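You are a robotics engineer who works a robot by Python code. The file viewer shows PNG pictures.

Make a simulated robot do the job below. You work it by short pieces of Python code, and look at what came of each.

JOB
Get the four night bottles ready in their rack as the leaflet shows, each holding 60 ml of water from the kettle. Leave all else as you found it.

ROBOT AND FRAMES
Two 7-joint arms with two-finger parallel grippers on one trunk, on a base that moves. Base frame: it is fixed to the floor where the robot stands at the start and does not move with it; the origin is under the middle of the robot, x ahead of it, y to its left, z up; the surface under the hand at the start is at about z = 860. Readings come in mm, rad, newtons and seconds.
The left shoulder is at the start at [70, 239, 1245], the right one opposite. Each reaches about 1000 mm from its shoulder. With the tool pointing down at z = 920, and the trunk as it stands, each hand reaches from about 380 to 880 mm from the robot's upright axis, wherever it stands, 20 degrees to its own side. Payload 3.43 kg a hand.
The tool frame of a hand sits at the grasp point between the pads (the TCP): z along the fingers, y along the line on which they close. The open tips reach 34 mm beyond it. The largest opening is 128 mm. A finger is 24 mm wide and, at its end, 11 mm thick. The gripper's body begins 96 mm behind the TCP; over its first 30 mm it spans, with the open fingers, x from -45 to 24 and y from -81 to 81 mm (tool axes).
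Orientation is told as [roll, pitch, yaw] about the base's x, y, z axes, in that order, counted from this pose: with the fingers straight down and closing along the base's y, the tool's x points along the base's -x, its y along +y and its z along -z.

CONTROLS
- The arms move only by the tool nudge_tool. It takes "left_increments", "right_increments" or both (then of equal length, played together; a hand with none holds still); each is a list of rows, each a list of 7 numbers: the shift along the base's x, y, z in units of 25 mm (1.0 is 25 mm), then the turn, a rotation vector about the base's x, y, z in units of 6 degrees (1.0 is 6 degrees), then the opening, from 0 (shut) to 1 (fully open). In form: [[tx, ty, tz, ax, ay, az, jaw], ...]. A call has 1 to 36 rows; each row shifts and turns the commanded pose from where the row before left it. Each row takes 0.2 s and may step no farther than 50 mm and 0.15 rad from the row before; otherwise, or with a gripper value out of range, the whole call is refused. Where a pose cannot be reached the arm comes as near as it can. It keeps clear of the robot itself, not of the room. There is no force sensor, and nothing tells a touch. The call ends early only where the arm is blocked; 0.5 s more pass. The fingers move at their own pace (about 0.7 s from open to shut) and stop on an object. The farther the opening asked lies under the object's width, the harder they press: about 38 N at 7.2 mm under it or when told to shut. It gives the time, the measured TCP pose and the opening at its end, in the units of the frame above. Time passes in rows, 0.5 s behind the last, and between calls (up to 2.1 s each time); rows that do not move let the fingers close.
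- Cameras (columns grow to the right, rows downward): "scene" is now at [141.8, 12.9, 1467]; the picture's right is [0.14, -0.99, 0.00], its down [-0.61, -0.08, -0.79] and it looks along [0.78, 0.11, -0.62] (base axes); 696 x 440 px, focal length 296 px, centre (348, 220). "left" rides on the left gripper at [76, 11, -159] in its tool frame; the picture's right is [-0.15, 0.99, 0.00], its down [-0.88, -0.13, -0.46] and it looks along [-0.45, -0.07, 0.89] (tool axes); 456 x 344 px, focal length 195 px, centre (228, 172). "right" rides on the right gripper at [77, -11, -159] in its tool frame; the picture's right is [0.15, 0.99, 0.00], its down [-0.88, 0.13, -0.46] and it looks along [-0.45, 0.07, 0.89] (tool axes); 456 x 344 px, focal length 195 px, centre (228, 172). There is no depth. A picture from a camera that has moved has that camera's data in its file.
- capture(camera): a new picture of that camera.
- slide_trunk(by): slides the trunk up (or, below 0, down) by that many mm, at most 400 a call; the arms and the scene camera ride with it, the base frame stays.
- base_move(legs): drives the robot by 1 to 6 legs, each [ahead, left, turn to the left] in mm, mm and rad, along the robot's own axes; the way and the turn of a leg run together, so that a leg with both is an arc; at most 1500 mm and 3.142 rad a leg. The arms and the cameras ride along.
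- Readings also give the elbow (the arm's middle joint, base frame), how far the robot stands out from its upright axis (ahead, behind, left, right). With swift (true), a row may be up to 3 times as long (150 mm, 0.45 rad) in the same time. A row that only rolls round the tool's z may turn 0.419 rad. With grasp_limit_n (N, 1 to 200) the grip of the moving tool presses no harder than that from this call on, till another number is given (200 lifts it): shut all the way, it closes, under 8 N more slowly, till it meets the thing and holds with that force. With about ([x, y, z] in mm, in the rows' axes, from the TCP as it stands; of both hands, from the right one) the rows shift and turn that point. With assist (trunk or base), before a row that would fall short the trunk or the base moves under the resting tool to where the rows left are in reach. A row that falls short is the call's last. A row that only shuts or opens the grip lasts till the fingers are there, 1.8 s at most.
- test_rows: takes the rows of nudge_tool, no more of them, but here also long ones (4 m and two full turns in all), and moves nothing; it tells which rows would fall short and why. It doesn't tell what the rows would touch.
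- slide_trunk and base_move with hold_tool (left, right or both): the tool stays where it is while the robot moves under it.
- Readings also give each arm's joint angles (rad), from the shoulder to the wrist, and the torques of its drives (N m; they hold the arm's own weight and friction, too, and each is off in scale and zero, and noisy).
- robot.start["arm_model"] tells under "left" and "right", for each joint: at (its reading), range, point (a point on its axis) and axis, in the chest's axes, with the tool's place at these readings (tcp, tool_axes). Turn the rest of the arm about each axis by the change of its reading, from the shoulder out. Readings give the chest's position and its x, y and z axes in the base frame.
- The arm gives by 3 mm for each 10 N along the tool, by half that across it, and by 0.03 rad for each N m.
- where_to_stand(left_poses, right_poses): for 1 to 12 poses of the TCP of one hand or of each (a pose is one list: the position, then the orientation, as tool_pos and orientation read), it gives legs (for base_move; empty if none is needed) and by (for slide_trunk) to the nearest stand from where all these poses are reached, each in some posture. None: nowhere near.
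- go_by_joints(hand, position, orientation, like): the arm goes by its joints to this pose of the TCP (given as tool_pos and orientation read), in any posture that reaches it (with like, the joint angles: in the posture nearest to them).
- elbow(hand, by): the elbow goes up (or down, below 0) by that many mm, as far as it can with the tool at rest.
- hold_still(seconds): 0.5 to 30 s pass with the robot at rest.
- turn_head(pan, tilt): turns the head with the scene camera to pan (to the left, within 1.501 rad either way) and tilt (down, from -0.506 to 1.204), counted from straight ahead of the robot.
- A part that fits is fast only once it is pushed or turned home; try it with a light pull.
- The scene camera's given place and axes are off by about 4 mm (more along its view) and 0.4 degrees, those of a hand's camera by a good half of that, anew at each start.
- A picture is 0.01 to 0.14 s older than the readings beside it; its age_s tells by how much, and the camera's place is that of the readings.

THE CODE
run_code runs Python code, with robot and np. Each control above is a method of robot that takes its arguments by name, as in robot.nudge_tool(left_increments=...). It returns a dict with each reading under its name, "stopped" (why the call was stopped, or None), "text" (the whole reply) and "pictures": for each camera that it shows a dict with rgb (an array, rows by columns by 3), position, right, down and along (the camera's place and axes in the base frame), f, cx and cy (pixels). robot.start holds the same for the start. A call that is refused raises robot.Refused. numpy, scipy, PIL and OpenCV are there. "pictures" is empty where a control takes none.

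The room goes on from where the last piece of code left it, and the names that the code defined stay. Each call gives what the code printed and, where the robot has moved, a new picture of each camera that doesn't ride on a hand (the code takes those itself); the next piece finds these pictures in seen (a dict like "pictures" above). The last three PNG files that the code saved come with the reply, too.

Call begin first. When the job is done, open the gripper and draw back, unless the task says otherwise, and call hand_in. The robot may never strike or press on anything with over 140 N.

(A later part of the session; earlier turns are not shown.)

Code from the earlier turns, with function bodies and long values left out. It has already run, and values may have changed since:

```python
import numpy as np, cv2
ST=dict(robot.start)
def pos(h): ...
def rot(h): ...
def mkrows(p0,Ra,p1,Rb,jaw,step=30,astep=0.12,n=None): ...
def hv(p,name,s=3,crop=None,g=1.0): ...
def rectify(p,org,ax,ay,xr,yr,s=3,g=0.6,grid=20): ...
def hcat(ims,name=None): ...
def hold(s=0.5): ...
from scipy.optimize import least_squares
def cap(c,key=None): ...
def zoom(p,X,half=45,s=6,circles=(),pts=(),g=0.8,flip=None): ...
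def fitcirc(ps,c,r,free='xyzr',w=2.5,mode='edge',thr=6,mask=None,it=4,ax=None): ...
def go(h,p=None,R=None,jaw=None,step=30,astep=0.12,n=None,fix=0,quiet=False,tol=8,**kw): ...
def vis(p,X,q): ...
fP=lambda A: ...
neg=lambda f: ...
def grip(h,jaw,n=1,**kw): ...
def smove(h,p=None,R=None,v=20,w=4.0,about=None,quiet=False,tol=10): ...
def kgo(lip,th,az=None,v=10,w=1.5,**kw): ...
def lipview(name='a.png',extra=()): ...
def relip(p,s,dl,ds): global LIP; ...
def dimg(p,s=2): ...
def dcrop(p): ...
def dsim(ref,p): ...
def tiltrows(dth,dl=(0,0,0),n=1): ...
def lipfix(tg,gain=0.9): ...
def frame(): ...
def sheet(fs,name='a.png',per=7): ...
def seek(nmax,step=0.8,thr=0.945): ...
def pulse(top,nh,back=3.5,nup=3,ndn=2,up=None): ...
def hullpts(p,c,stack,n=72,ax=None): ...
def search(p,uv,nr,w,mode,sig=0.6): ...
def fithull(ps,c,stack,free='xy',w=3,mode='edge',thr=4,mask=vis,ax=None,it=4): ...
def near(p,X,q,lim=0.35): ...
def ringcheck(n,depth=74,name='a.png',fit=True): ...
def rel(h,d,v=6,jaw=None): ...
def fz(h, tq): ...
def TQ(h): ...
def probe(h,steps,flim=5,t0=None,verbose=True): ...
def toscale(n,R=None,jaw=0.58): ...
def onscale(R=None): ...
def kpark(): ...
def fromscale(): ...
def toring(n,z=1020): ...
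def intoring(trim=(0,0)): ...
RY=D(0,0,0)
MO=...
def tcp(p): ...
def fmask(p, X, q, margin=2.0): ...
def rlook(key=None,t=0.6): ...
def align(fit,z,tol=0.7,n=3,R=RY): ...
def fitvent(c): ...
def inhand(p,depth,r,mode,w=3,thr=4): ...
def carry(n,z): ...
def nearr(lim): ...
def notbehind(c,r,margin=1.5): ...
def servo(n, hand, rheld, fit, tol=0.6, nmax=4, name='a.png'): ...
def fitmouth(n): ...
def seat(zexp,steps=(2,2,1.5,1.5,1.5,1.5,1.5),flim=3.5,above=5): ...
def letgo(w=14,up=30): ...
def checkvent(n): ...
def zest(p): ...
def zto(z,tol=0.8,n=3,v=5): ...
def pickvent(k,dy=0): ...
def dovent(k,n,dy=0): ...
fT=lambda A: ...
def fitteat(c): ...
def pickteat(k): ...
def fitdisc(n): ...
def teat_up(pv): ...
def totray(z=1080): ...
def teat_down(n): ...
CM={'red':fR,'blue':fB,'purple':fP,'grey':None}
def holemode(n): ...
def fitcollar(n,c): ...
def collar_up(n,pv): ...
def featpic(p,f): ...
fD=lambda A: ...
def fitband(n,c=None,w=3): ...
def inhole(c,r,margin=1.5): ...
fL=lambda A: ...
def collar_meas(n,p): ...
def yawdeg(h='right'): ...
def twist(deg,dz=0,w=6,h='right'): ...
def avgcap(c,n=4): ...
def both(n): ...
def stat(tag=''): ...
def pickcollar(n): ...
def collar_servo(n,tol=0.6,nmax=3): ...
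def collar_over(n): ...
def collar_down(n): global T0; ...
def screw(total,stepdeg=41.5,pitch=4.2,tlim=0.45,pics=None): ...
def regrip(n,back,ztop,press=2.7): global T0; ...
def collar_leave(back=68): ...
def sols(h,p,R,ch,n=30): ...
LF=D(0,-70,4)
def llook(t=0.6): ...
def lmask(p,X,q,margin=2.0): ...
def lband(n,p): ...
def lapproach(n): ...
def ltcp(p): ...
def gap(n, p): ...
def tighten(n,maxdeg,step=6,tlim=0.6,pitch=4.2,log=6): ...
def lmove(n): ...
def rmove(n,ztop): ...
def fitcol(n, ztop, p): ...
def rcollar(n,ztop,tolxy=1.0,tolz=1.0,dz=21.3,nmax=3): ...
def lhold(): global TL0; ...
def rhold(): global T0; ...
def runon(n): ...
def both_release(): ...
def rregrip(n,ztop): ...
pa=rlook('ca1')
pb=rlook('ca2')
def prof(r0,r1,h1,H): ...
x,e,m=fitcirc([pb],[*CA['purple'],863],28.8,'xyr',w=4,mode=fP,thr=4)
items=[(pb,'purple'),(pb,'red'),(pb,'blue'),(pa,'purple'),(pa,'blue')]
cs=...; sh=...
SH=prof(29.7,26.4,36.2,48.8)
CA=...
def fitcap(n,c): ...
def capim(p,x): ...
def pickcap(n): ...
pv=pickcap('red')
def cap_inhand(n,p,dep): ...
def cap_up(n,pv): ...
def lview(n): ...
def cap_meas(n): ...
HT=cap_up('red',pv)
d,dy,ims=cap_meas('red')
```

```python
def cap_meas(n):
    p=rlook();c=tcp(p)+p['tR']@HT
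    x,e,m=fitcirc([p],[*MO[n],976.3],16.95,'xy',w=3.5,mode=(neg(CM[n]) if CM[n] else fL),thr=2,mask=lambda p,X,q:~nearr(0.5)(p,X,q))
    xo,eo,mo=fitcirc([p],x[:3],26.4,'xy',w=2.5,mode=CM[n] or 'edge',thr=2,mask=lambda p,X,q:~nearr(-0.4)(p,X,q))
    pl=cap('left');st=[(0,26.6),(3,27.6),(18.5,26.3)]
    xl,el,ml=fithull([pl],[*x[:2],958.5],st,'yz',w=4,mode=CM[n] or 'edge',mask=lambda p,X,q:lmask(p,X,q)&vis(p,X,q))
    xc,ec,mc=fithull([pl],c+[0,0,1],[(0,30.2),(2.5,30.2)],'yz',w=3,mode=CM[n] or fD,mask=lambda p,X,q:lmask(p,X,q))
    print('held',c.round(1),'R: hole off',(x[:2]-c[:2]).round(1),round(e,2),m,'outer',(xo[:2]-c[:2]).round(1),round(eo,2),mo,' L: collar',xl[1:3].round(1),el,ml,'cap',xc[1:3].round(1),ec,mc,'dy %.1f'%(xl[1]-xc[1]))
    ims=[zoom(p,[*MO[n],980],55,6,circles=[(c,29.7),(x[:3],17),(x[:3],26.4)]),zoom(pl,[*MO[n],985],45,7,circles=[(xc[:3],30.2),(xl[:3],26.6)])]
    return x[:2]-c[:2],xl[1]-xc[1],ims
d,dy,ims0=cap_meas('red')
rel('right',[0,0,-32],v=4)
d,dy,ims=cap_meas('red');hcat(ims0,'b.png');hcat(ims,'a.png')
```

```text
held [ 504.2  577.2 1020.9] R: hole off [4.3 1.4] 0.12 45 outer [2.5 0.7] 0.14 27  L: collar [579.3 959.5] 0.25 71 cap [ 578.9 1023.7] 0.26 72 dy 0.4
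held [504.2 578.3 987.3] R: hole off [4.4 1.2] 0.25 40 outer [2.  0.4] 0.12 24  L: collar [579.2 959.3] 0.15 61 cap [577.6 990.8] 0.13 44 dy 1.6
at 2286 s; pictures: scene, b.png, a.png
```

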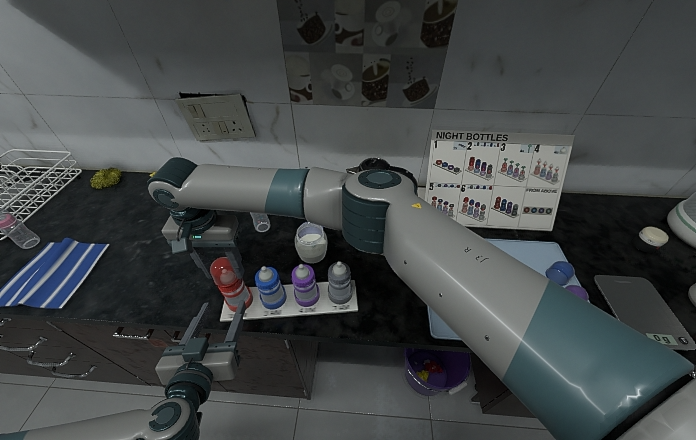

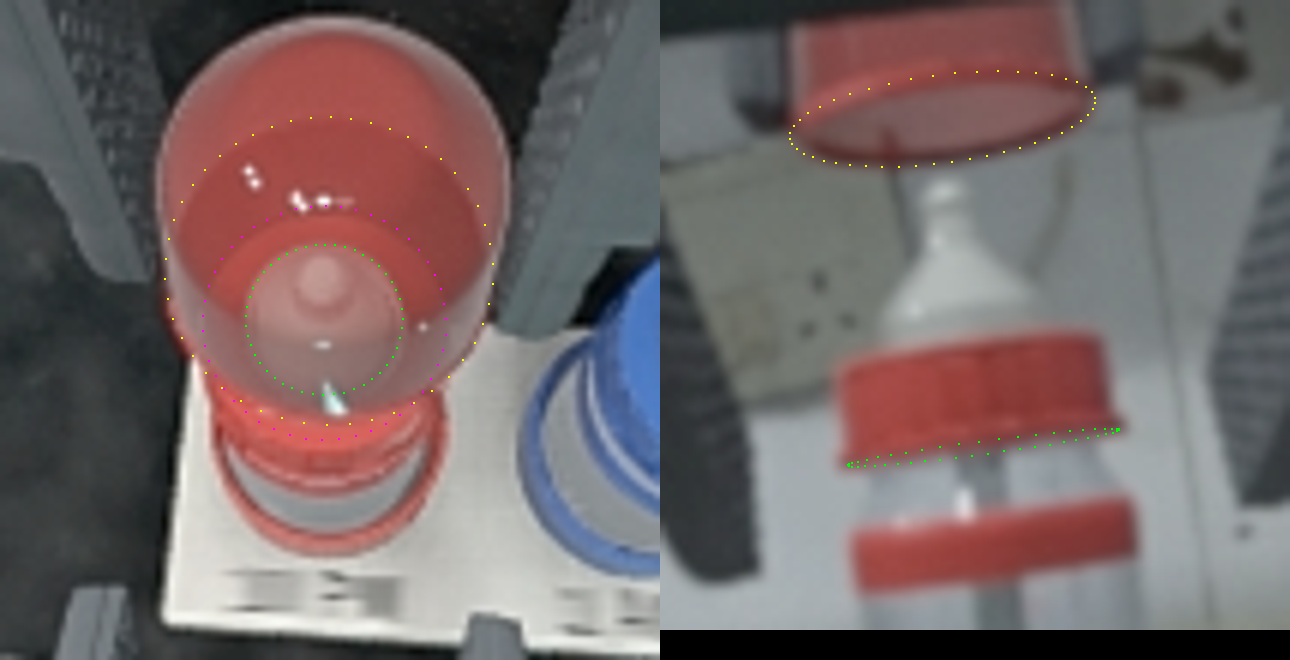

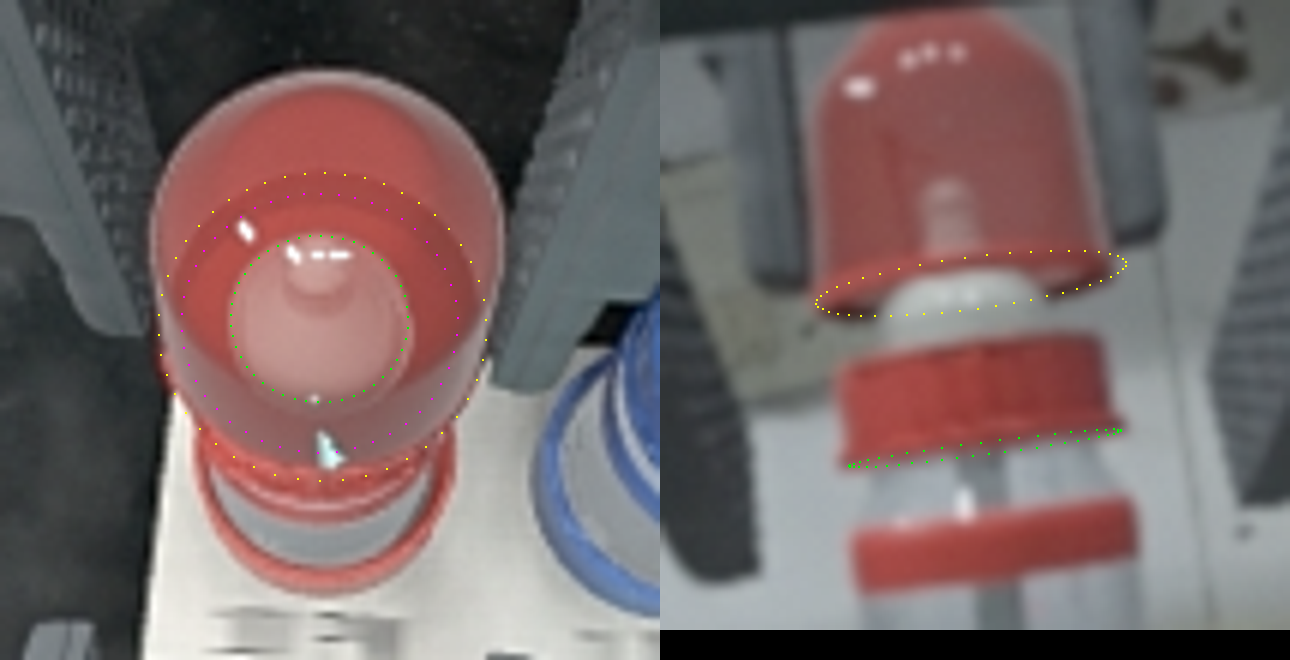

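```python
rel('right',[1.6,1.0,0]);rel('right',[0,0,-7],v=3)
d,dy,ims=cap_meas('red')
T0=TQ('right');hit=probe('right',(2,2,2,2,2,2,2,2,1.5,1.5,1.5,1.5,1.5,1.5),flim=4,t0=T0)
print(hit);d,dy,ims=cap_meas('red');hcat(ims,'a.png')
```

```text
held [503.7 577.2 979.7] R: hole off [5.4 2.7] 0.13 42 outer [2.  1.9] 0.34 23  L: collar [579.4 959.3] 0.26 58 cap [576.3 983.6] 0.13 41 dy 3.1
cmd 1020.9 [ 503.7  578.2 1020.8] F [ 1.1 -0.2 -0.5] w 57.4
cmd 1018.9 [ 505.1  576.3 1018.7] F [ 0.1 -0.4  0.6] w 57.4
cmd 1016.9 [ 506.7  576.7 1016.9] F [ 0.6 -0.2 -0.9] w 57.4
cmd 1014.9 [ 506.9  574.6 1015.3] F [0.5 0.7 0.9] w 57.4
cmd 1012.9 [ 507.   574.5 1015.3] F [0.6 0.3 0.3] w 57.4
cmd 1010.9 [ 506.1  576.2 1012.7] F [ 1.  -0.7 -0.4] w 57.4
cmd 1008.9 [ 506.9  575.1 1009.7] F [0.4 0.  1.1] w 57.4
cmd 1006.9 [ 504.9  574.5 1006.2] F [1.  0.5 0.3] w 57.4
cmd 1005.4 [ 506.2  575.2 1006.2] F [ 1.  -0.7  1.2] w 57.4
cmd 1003.9 [ 505.8  575.6 1004.4] F [ 0.9 -0.2 -0.5] w 57.4
cmd 1002.4 [ 505.7  575.8 1002.6] F [0.5 0.4 1.2] w 57.4
cmd 1000.9 [ 505.4  575.9 1002.8] F [ 1.6 -1.2  5. ] w 57.4
True
held [503.8 577.  961.6] R: hole off [4.8 0.6] 0.13 43 outer [1.6 0.1] 0.32 26  L: collar [577.2 960. ] 0.16 63 cap [578.8 962.9] 0.12 36 dy -1.6
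at 2302 s; pictures: scene, a.png
```

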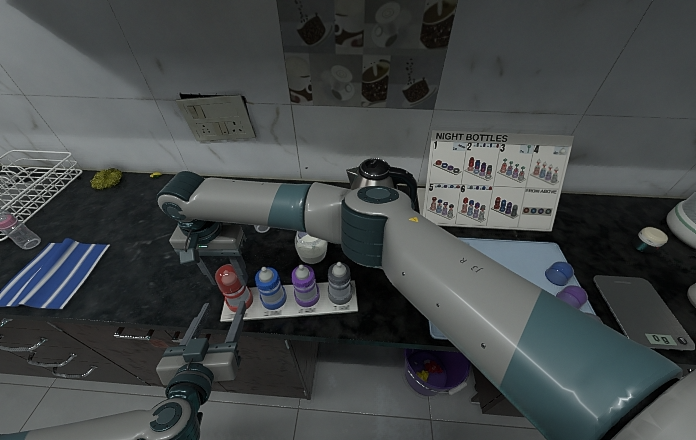

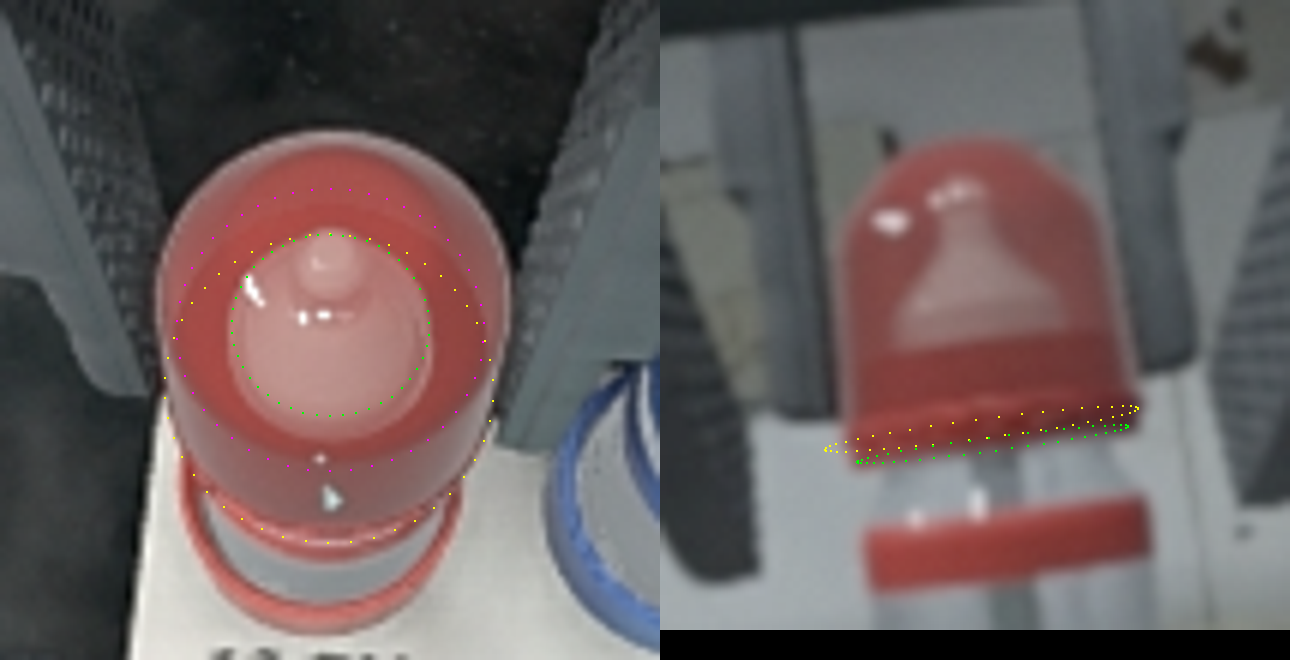

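```python
rel('right',[0,1.8,0.5]);hold(.5);print(pos('right'),fz('right',TQ('right')-T0).round(1))
A=[avgcap('left',3)]
hit=probe('right',(1,1,1,1,1,1,1,1,1,1),flim=24,t0=T0)
A.append(avgcap('left',3));hcat([zoom(a,[*MO['red'],975],36,10) for a in A],'a.png')
```

```text
[ 505.8  575.9 1002.8] [ 0.5 -0.8  5.8]
cmd 1001.8 [ 505.8  575.9 1002.8] F [-0.3 -0.4  4.3] w 57.4
cmd 1000.8 [ 505.5  575.6 1002.9] F [1.5 1.  8. ] w 57.4
cmd 999.8 [ 505.5  576.1 1002.5] F [ 1.3  0.2 10.8] w 57.4
cmd 998.8 [ 505.4  576.  1002.5] F [ 1.5  0.6 11.8] w 57.4
cmd 997.8 [ 505.2  575.4 1002. ] F [ 1.7  0.9 13.8] w 57.8
cmd 996.8 [ 505.4  575.6 1001. ] F [ 0.8  0.  14.1] w 57.6
cmd 995.8 [ 505.3  575.8 1001.4] F [ 0.1  0.6 14.1] w 57.6
cmd 994.8 [ 505.3  575.9 1001.3] F [ 0.9  0.3 15.7] w 57.6
cmd 993.8 [ 505.3  575.9 1001.2] F [ 1.  -0.5 20. ] w 57.6
cmd 992.8 [ 504.9  575.6 1001.2] F [ 2.4  1.4 21.2] w 57.6
at 2312 s; pictures: scene, a.png
```

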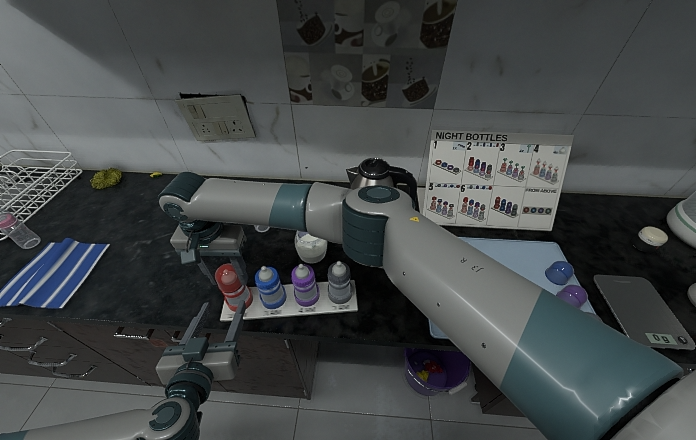

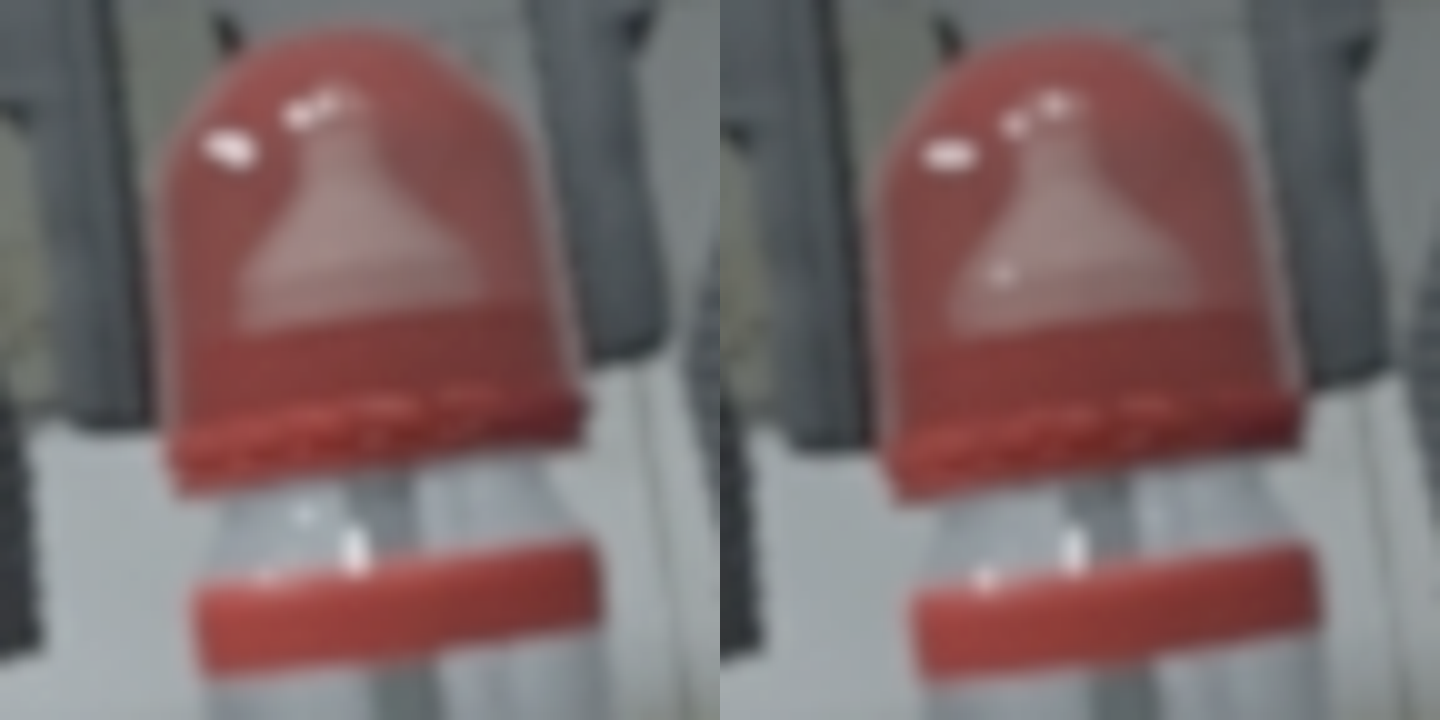

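```python
rel('right',[0,0,8],v=2);hold(.5);print(pos('right'),fz('right',TQ('right')-T0).round(1))
A=[avgcap('left',3)]
rel('right',[0,0,6],v=2);hold(.5);print(pos('right'),fz('right',TQ('right')-T0).round(1))
A.append(avgcap('left',3));hcat([zoom(a,[*MO['red'],955],55,7) for a in A],'a.png')
```

```text
[ 505.2  575.8 1001.4] [0.8 0.7 5.7]
[ 504.4  576.  1004.3] [ 1.9  1.3 -2.7]
at 2315 s; pictures: scene, a.png
```

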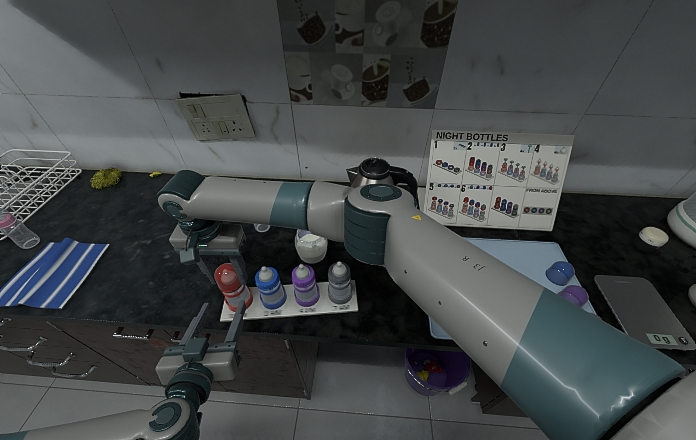

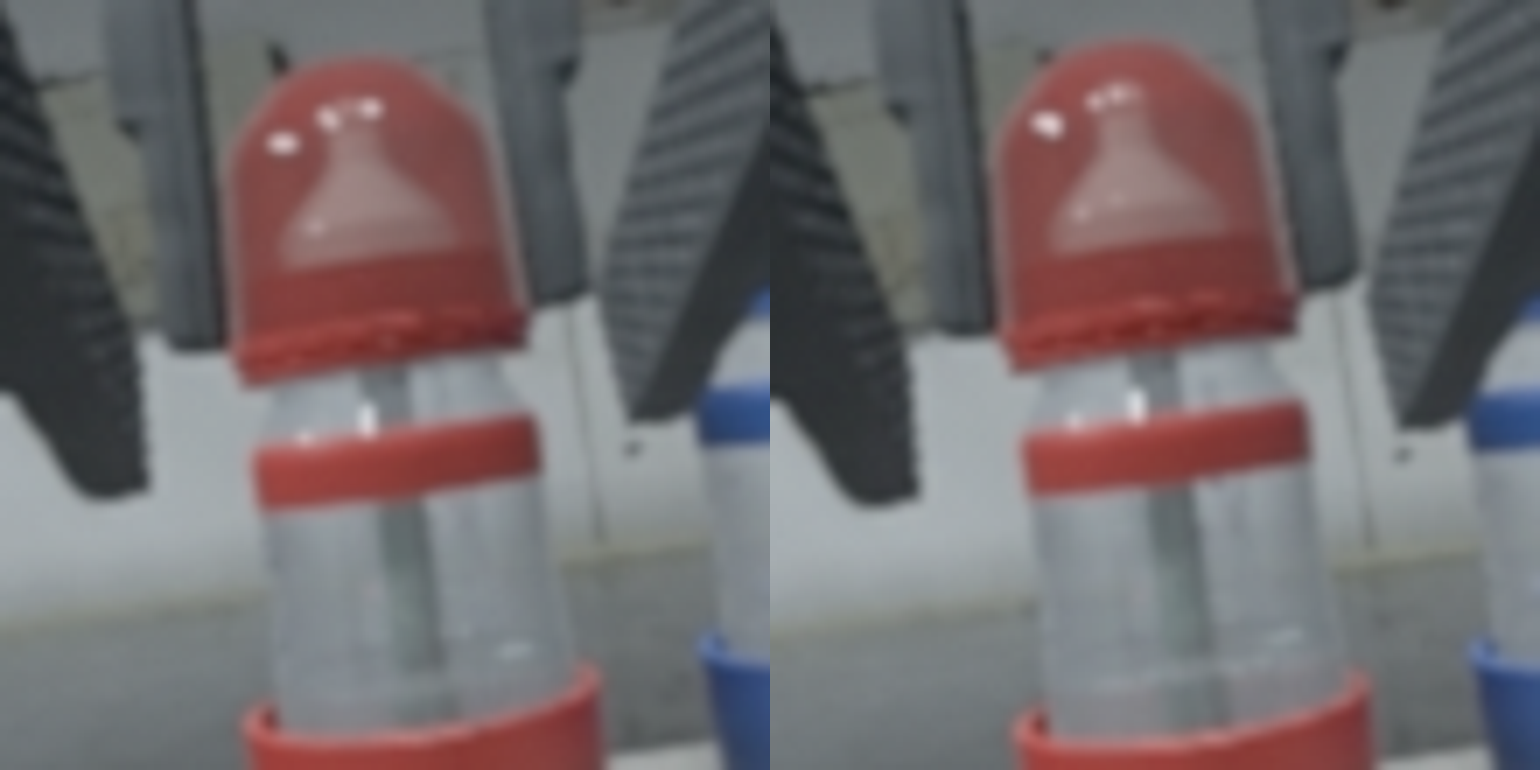

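```python
grip('right',0,1,grasp_limit_n=38)
hit=probe('right',(2,2,2,2,2,2,2,2,1.5,1.5,1.5,1.5),flim=33,t0=T0)
A=[A[0],avgcap('left',3)];hcat([zoom(a,[*MO['red'],975],36,10) for a in A],'a.png')
```

```text
right width 56.9
cmd 1002.5 [ 504.   574.8 1002.2] F [ 1.8  2.4 -0.8] w 56.9
cmd 1000.5 [ 506.6  575.7 1001.8] F [0.  2.4 0.1] w 56.9
cmd 998.5 [ 507.3  576.2 1000.2] F [1.3 1.  2.2] w 56.9
cmd 996.5 [ 507.5  576.1 1000.1] F [1.6 1.6 8.6] w 56.9
cmd 994.5 [ 507.2  576.1 1000. ] F [ 2.1  1.5 10.8] w 56.9
cmd 992.5 [507.5 576.1 999.9] F [ 0.9  0.7 15.1] w 56.9
cmd 990.5 [507.3 576.1 999.9] F [ 1.9  0.8 21.9] w 56.9
cmd 988.5 [507.1 576.2 999.8] F [ 2.5 -0.1 25.1] w 56.9
cmd 987.0 [507.  576.  999.8] F [ 2.7  1.1 28.2] w 56.9
cmd 985.5 [507.4 576.1 999.7] F [ 1.9  0.8 31. ] w 56.9
cmd 984.0 [506.4 574.8 999.3] F [ 1.3  1.9 34.7] w 56.9
at 2326 s; pictures: scene, a.png
```

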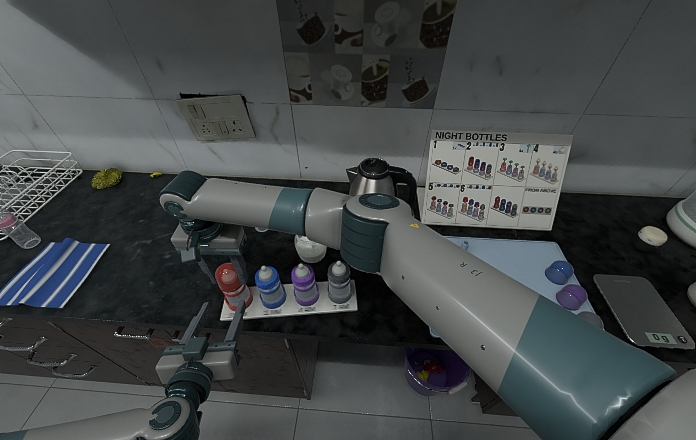

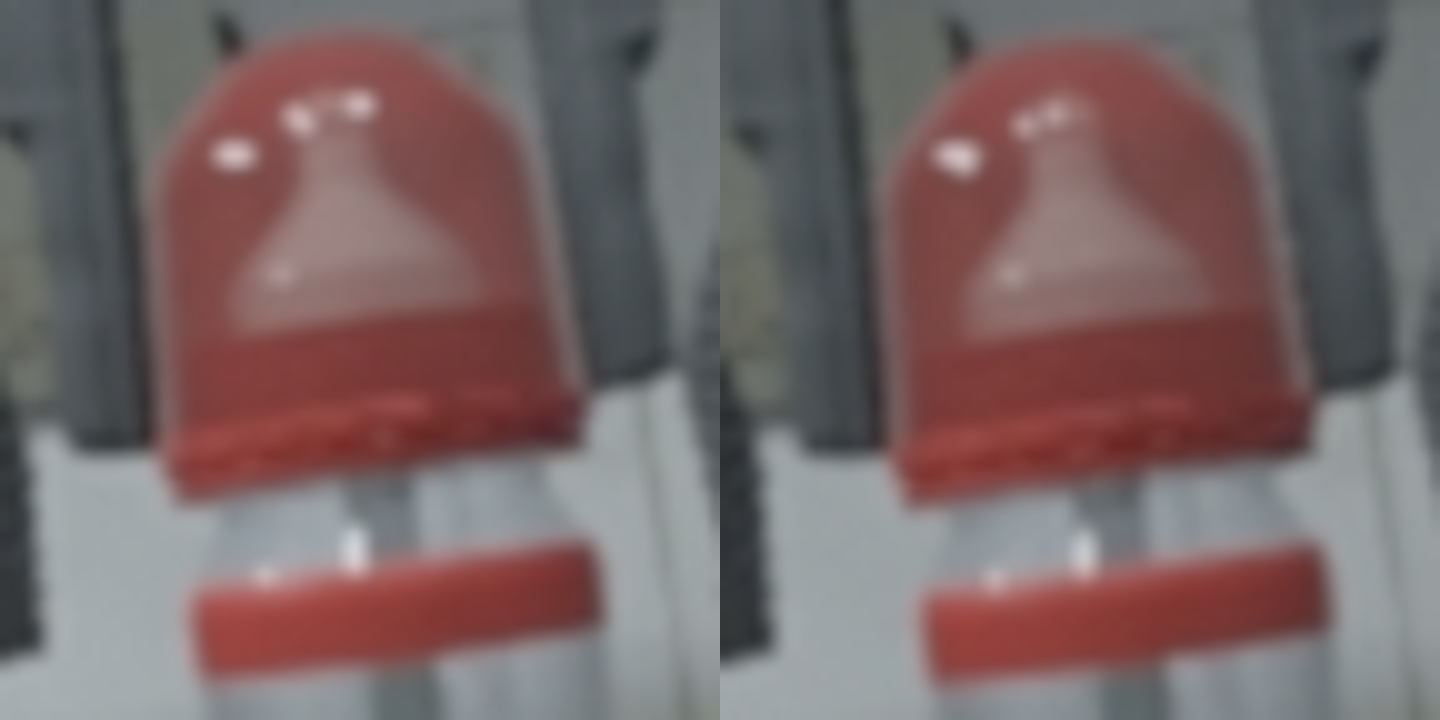

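```python
def unload(fmax=3.5):
    for i in range(6):
        F=fz('right',TQ('right')-T0)[2]
        if F<fmax: break
        rel('right',[0,0,max(1,(F-1.5)*0.33)],v=2);hold(.5)
    print('unloaded',pos('right'),fz('right',TQ('right')-T0).round(1))
def cap_leave():
    unload();grip('right',63/128);grip('right',71/128);rel('right',[0,0,62],v=6)
cap_leave();hv(llook(),'b.png',5,crop=(140,100,330,290),g=.8)
totray(1095);go('right',[540,-200,1060],RY,quiet=True)
pv=pickcap('blue')
```

```text
unloaded [ 506.7  575.5 1001.2] [3. 2. 3.]
right width 63.3
right width 71.2
right pos [ 589.7 -303.9  957.4] ori deg [-0.06  0.   -0.23] w 71.2 q [ 1.16  1.07 -1.42  1.2   1.46 -1.3   0.13] elb [264.7, -313.0, 1288.5] t 2346.4
      fit 0.13 72
   target [ 590.  -302.7  863. ] off [0.3 1.2] z 955.4
      fit 0.13 72
   target [ 590.8 -302.3  863. ] off [ 0.3 -0.3] z 955.0
      fit 0.25 64
   target [ 590.  -301.2  863. ] off [0.2 0.2] z 912.2
      fit 0.26 70
   target [ 589.9 -301.   863. ] off [0.  0.6] z 906.0
right width 65.1
right width 57.4
F [-0.48  1.32  4.78]
905.9884853585813
at 2357 s; pictures: scene, b.png, a.png
```

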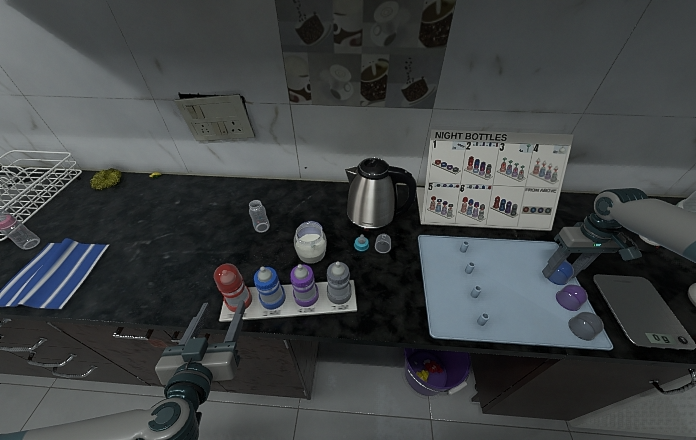

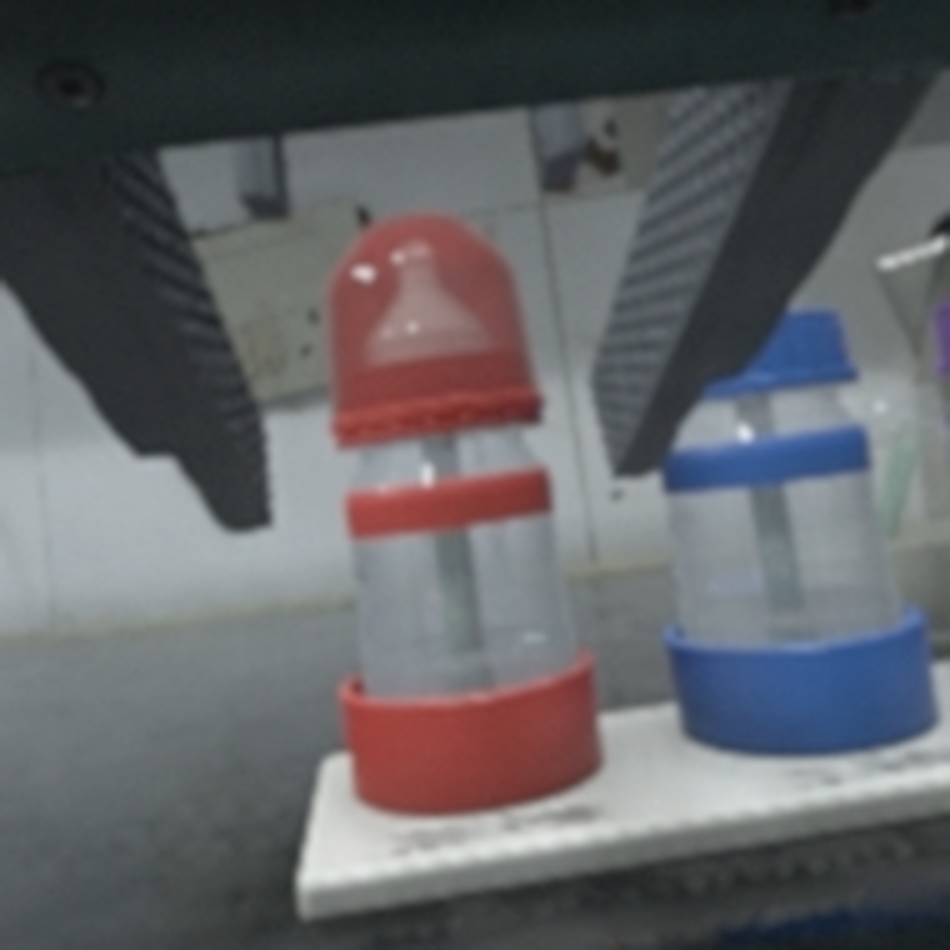

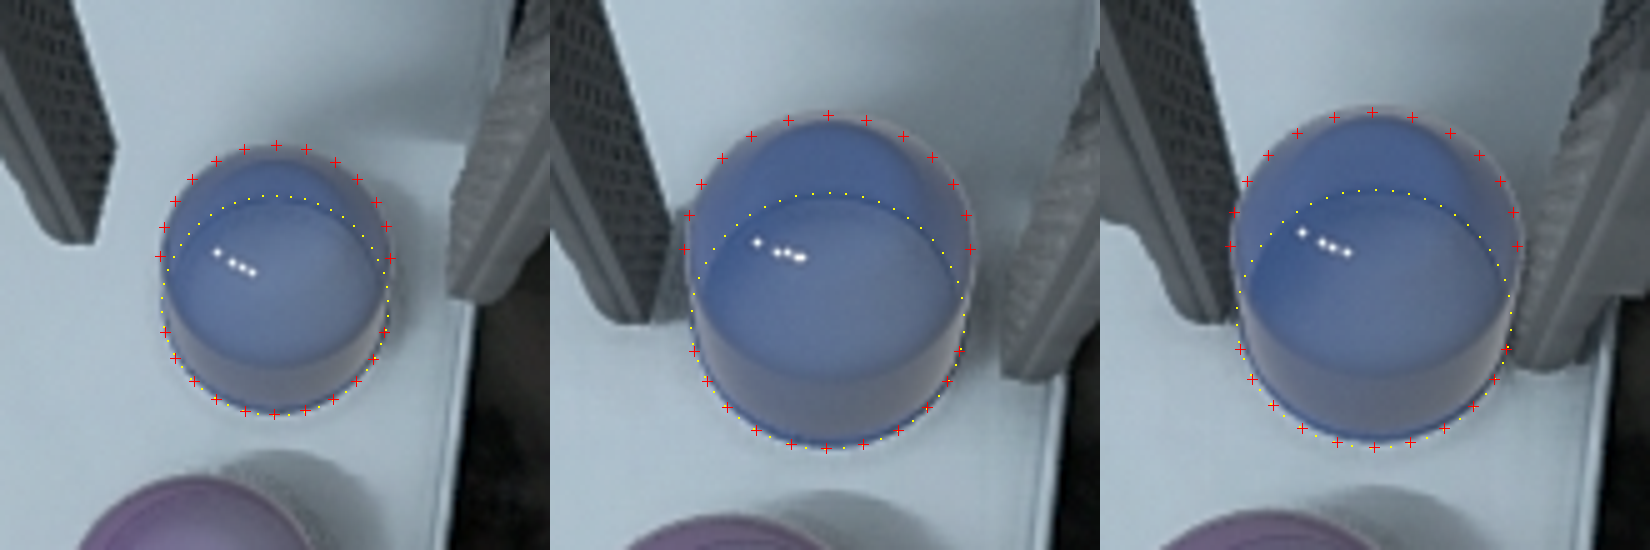

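```python
def cap_meas(n):
    p=rlook();c=tcp(p)+p['tR']@HT
    x,e,m=fitcirc([p],[*MO[n],976.3],16.95,'xy',w=3.5,mode=(neg(CM[n]) if CM[n] else fL),thr=2,mask=lambda p,X,q:~nearr(0.5)(p,X,q))
    xo,eo,mo=fitcirc([p],x[:3]-[2.3,0.6,0],26.4,'xy',w=2.5,mode=CM[n] or 'edge',thr=2,mask=lambda p,X,q:~nearr(-0.4)(p,X,q))
    pl=cap('left');st=[(0,26.6),(3,27.6),(18.5,26.3)]
    xl,el,ml=fithull([pl],[*xo[:2],958.5],st,'yz',w=4,mode=CM[n] or 'edge',mask=lambda p,X,q:lmask(p,X,q)&vis(p,X,q))
    xc,ec,mc=fithull([pl],c+[0,0,2],[(0,30.0),(2.5,30.0)],'yz',w=3,mode=CM[n] or fD,mask=lambda p,X,q:lmask(p,X,q))
    dh=x[:2]-c[:2];do=xo[:2]-c[:2]
    print('held',c.round(1),'R: hole off',dh.round(1),round(e,2),m,'outer',do.round(1),round(eo,2),mo,' L: collar',xl[1:3].round(1),el,ml,'cap',xc[1:3].round(1),ec,mc,'dy %.1f'%(xl[1]-xc[1]))
    ims=[zoom(p,[*MO[n],980],55,6,circles=[(c,29.7),(x[:3],17),(xo[:3],26.4)]),zoom(pl,[*MO[n],985],45,7,circles=[(xc[:3],30.0),(xl[:3],26.6)])]
    return ((dh-[3.6,0.6])+(do-[1.3,0.0]))/2,xl[1]-xc[1],ims
def cap_over(n):
    lview(n);carry(n,1062)
    d,dy,ims=cap_meas(n);print('   d',d.round(1));assert np.linalg.norm(d)<6
    if np.linalg.norm(d)>1.2: rel('right',[*(d*0.8),0])
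    rel('right',[0,0,-34],v=4)
    for i in range(3):
        d,dy,ims=cap_meas(n);print('   d',d.round(1));assert np.linalg.norm(d)<6
        if np.linalg.norm(d)<0.8 or i==2: break
        rel('right',[*(d*0.8),0])
    hcat(ims,'c.png')
HT=cap_up('blue',pv);cap_over('blue')
```

```text
in hand: rim [-0.2  0.4 43. ] 0.12 28 dome [ 0.1  1.  43. ] 0.38 28
   in hand: rim [-0.7  0.2 43. ] 0.14 28 dome [-0.8  0.8 43. ] 0.37 32
right pos [ 514.2  486.1 1060.9] ori deg [-0.11 -0.17  0.29] w 57.4 q [ 1.35 -0.16 -1.49  1.36  1.32 -1.64  1.5 ] elb [456.4, 152.6, 1288.3] t 2376.8
held [ 512.4  486.3 1018.7] R: hole off [2.7 3.8] 0.12 45 outer [-0.   3.7] 0.12 24  L: collar [491.1 959.2] 0.29 47 cap [ 486.4 1020.8] 0.34 72 dy 4.7
   d [-1.1  3.5]
held [513.1 491.1 985.1] R: hole off [ 5.  -0.9] 0.13 43 outer [ 1.2 -0.9] 0.17 22  L: collar [490.2 958.5] 0.4 51 cap [492.  987.1] 0.14 45 dy -1.8
   d [ 0.6 -1.2]
held [513.5 489.9 984.3] R: hole off [3.2 0.1] 0.25 44 outer [-0.4 -0.3] 0.15 23  L: collar [491.1 958.5] 0.63 41 cap [491.2 986.9] 0.19 46 dy -0.1
   d [-1.1 -0.4]
held [513.5 489.9 984.3] R: hole off [3.2 0.1] 0.27 45 outer [-0.4 -0.1] 0.13 23  L: collar [490.7 958.6] 0.25 43 cap [491.6 986.7] 0.14 46 dy -0.8
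   d [-1.1 -0.3]
at 2383 s; pictures: scene, c.png
```

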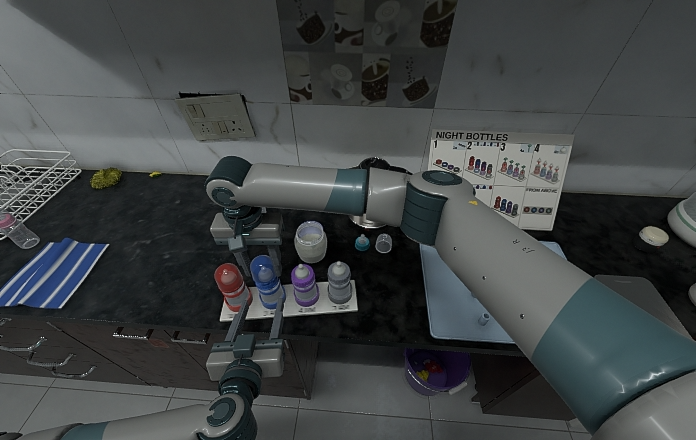

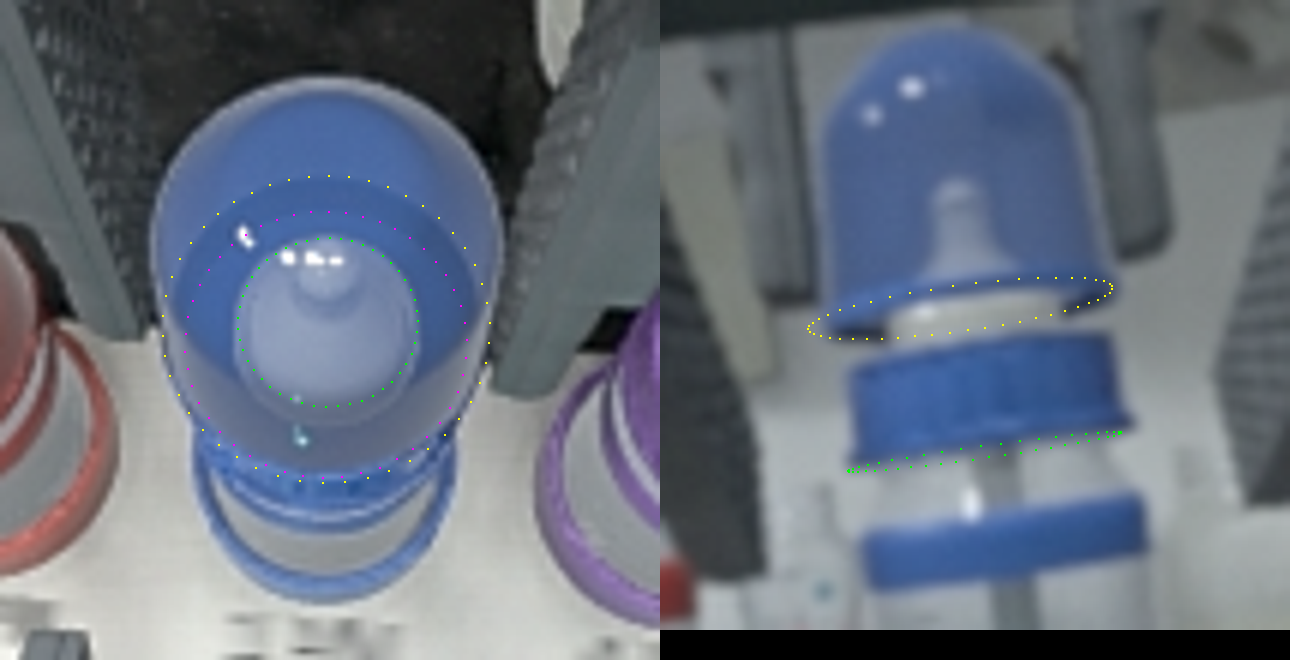

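```python
def cap_down(n):
    global T0
    rel('right',[0,0,-(zest(rlook())-1022.5)],v=3);hold(.5)
    T0=TQ('right');hit=probe('right',(2,2,2,2,2,2,2,2,1.5,1.5,1.5,1.5,1.5,1.5),flim=4,t0=T0)
    z=zest(rlook());print(hit,z);return z
def cap_home(n):
    grip('right',0,1,grasp_limit_n=38);A=[avgcap('left',3)]
    probe('right',(2,2,2,2,1.5,1.5,1.5,1.5,1.5),flim=26,t0=T0);A.append(avgcap('left',3))
    unload();z0=pos('right')[2];rel('right',[0,0,6],v=2);hold(.5);print('pull',pos('right')[2]-z0,fz('right',TQ('right')-T0).round(1));A.append(avgcap('left',3))
    hcat([zoom(a,[*MO[n],960],50,6) for a in A],'a.png')
z=cap_down('blue')
if z<1007: cap_home('blue')
else: hcat(cap_meas('blue')[2],'a.png')
```

```text
cmd 1020.4 [ 513.9  489.1 1020.2] F [ 0.1 -0.4  1.3] w 57.4
cmd 1018.4 [ 514.   488.  1017.9] F [-0.  -0.6  0.6] w 57.4
cmd 1016.4 [ 512.3  488.8 1015.9] F [-0.1 -0.4  0.4] w 57.4
cmd 1014.4 [ 513.2  488.4 1015.4] F [0.2 0.1 0. ] w 57.4
cmd 1012.4 [ 513.3  489.8 1011.2] F [-0.1 -0.4  0.5] w 57.4
cmd 1010.4 [ 515.1  489.2 1010.7] F [0.3 0.1 0.5] w 57.4
cmd 1008.4 [ 514.1  489.2 1007.7] F [ 0.5 -0.1  0.8] w 57.4
cmd 1006.4 [ 512.4  488.  1005.3] F [-0.3  0.2  1.2] w 57.4
cmd 1004.9 [ 513.3  488.  1004.8] F [0.1 0.7 2.2] w 57.4
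cmd 1003.4 [ 513.1  488.2 1005. ] F [-0.4  0.6  4.2] w 57.4
True 1004.9266756930929
right width 57.1
cmd 1003.0 [ 513.1  488.2 1004.9] F [-0.6  0.4  8. ] w 57.1
cmd 1001.0 [ 512.8  488.1 1004.9] F [ 1.1  0.6 11.6] w 57.1
cmd 999.0 [ 513.6  489.1 1004.1] F [ 1.7  0.8 16. ] w 57.1
cmd 997.0 [ 513.6  489.1 1004. ] F [ 0.6  0.  21.5] w 57.1
cmd 995.5 [ 513.9  489.2 1004. ] F [-0.7 -0.5 22.5] w 57.1
cmd 994.0 [ 514.1  489.4 1003.7] F [-1.4 -1.2 27. ] w 57.1
unloaded [ 513.2  488.1 1004. ] [0.9 0.9 3. ]
pull 4.399999999999977 [ 0.6  0.1 -1.8]
at 2406 s; pictures: scene, a.png
```

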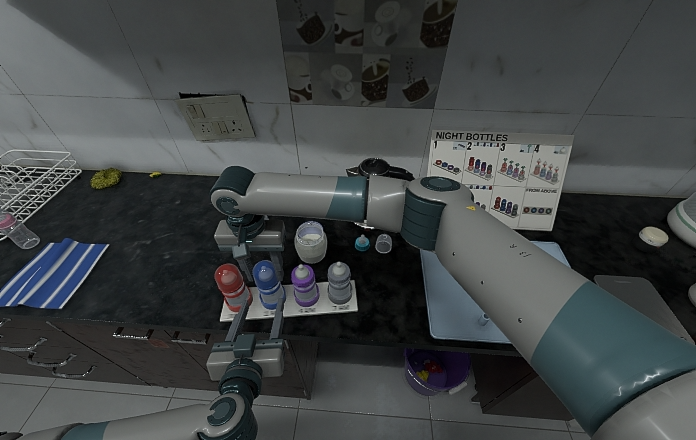

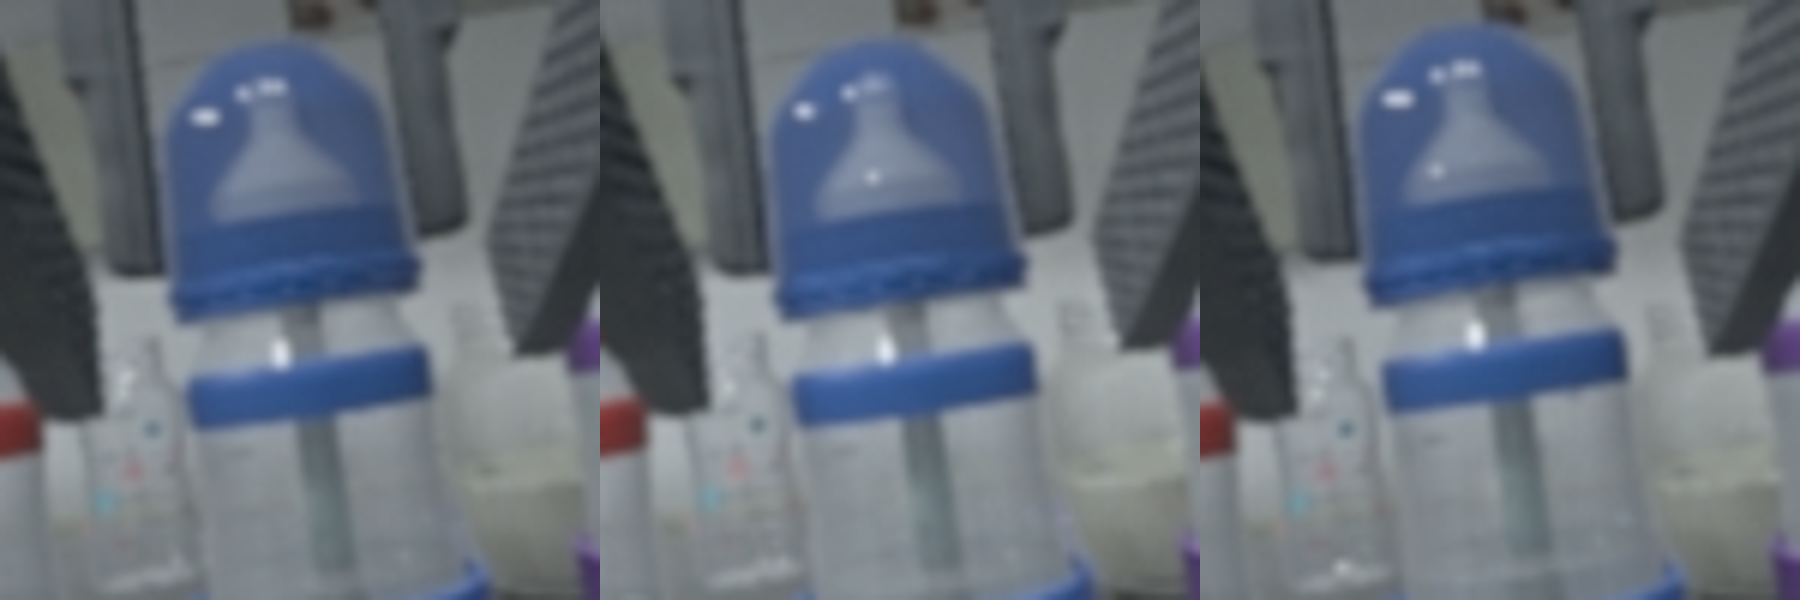

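```python
def cap_leave():
    hit=probe('right',(2,1.5,1.5,1.5,1.5,1.5),flim=3,t0=T0,verbose=False);print('down',hit,pos('right'));assert hit
    rel('right',[0,0,0.7]);grip('right',63/128);grip('right',68/128);rel('right',[0,0,62],v=6)
cap_leave();hv(llook(),'b.png',5,crop=(140,100,330,290),g=.8)
totray(1095);go('right',[520,-200,1060],RY,quiet=True)
pv=pickcap('purple')
HT=cap_up('purple',pv);cap_over('purple')
```

```text
down True [ 513.2  489.1 1005.2]
right width 63.1
right width 67.9
right pos [ 513.8 -299.5  954.7] ori deg [-0.06  0.   -0.11] w 71.1 q [ 1.07  1.25 -1.41  1.49  1.43 -1.24  0.25] elb [196.6, -345.0, 1307.3] t 2426.3
      fit 0.13 72
   target [ 512.2 -296.6  863. ] off [0.3 3.7] z 954.2
      fit 0.13 71
   target [ 513.3 -295.9  863. ] off [1.2 0.5] z 956.3
      fit 0.14 71
   target [ 512.5 -297.5  863. ] off [-0.5 -1. ] z 954.6
      fit 0.27 68
   target [ 512.6 -296.1  863. ] off [0.5 0. ] z 911.8
      fit 0.31 68
   target [ 512.8 -295.4  863. ] off [0.2 0.1] z 905.6
right width 65.2
right width 57.5
F [0.27 0.53 1.26]
906.6916187795314
   in hand: rim [-0.7  0.  43.7] 0.14 28 dome [-1.1  0.9 43.7] 0.31 29
   in hand: rim [-0.6  0.3 43.7] 0.13 28 dome [-1.4  1.1 43.7] 0.27 27
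right pos [ 519.9  400.9 1060.3] ori deg [-0.11  0.06 -0.11] w 57.5 q [ 1.33  0.04 -1.47  1.57  1.33 -1.66  1.51] elb [465.4, 68.7, 1276.5] t 2455.7
held [ 520.3  401.7 1015.6] R: hole off [2.6 1.3] 0.12 38 outer [0.8 0.7] 0.15 26  L: collar [403.1 958.8] 0.37 61 cap [ 404.3 1018.5] 0.26 65 dy -1.1
   d [-0.8  0.7]
held [521.5 401.1 982.4] R: hole off [1.3 3.1] 0.24 39 outer [-1.9  1.7] 0.21 7  L: collar [403.  958.6] 0.15 45 cap [400.3 985.2] 0.13 34 dy 2.7
   d [-2.8  2.1]
held [519.4 399.9 982.8] R: hole off [4.4 2.3] 0.24 42 outer [1.6 2.4] 0.12 8  L: collar [402.6 958.5] 0.31 52 cap [401.5 985.3] 0.11 35 dy 1.2
   d [0.6 2. ]
held [520.3 403.6 982.5] R: hole off [3.5 0.2] 0.24 41 outer [-0.3 -2.6] 0.17 9  L: collar [403.  958.4] 0.32 48 cap [403.2 985.2] 0.12 38 dy -0.2
   d [-0.9 -1.5]
at 2462 s; pictures: scene, b.png, a.png, c.png
```

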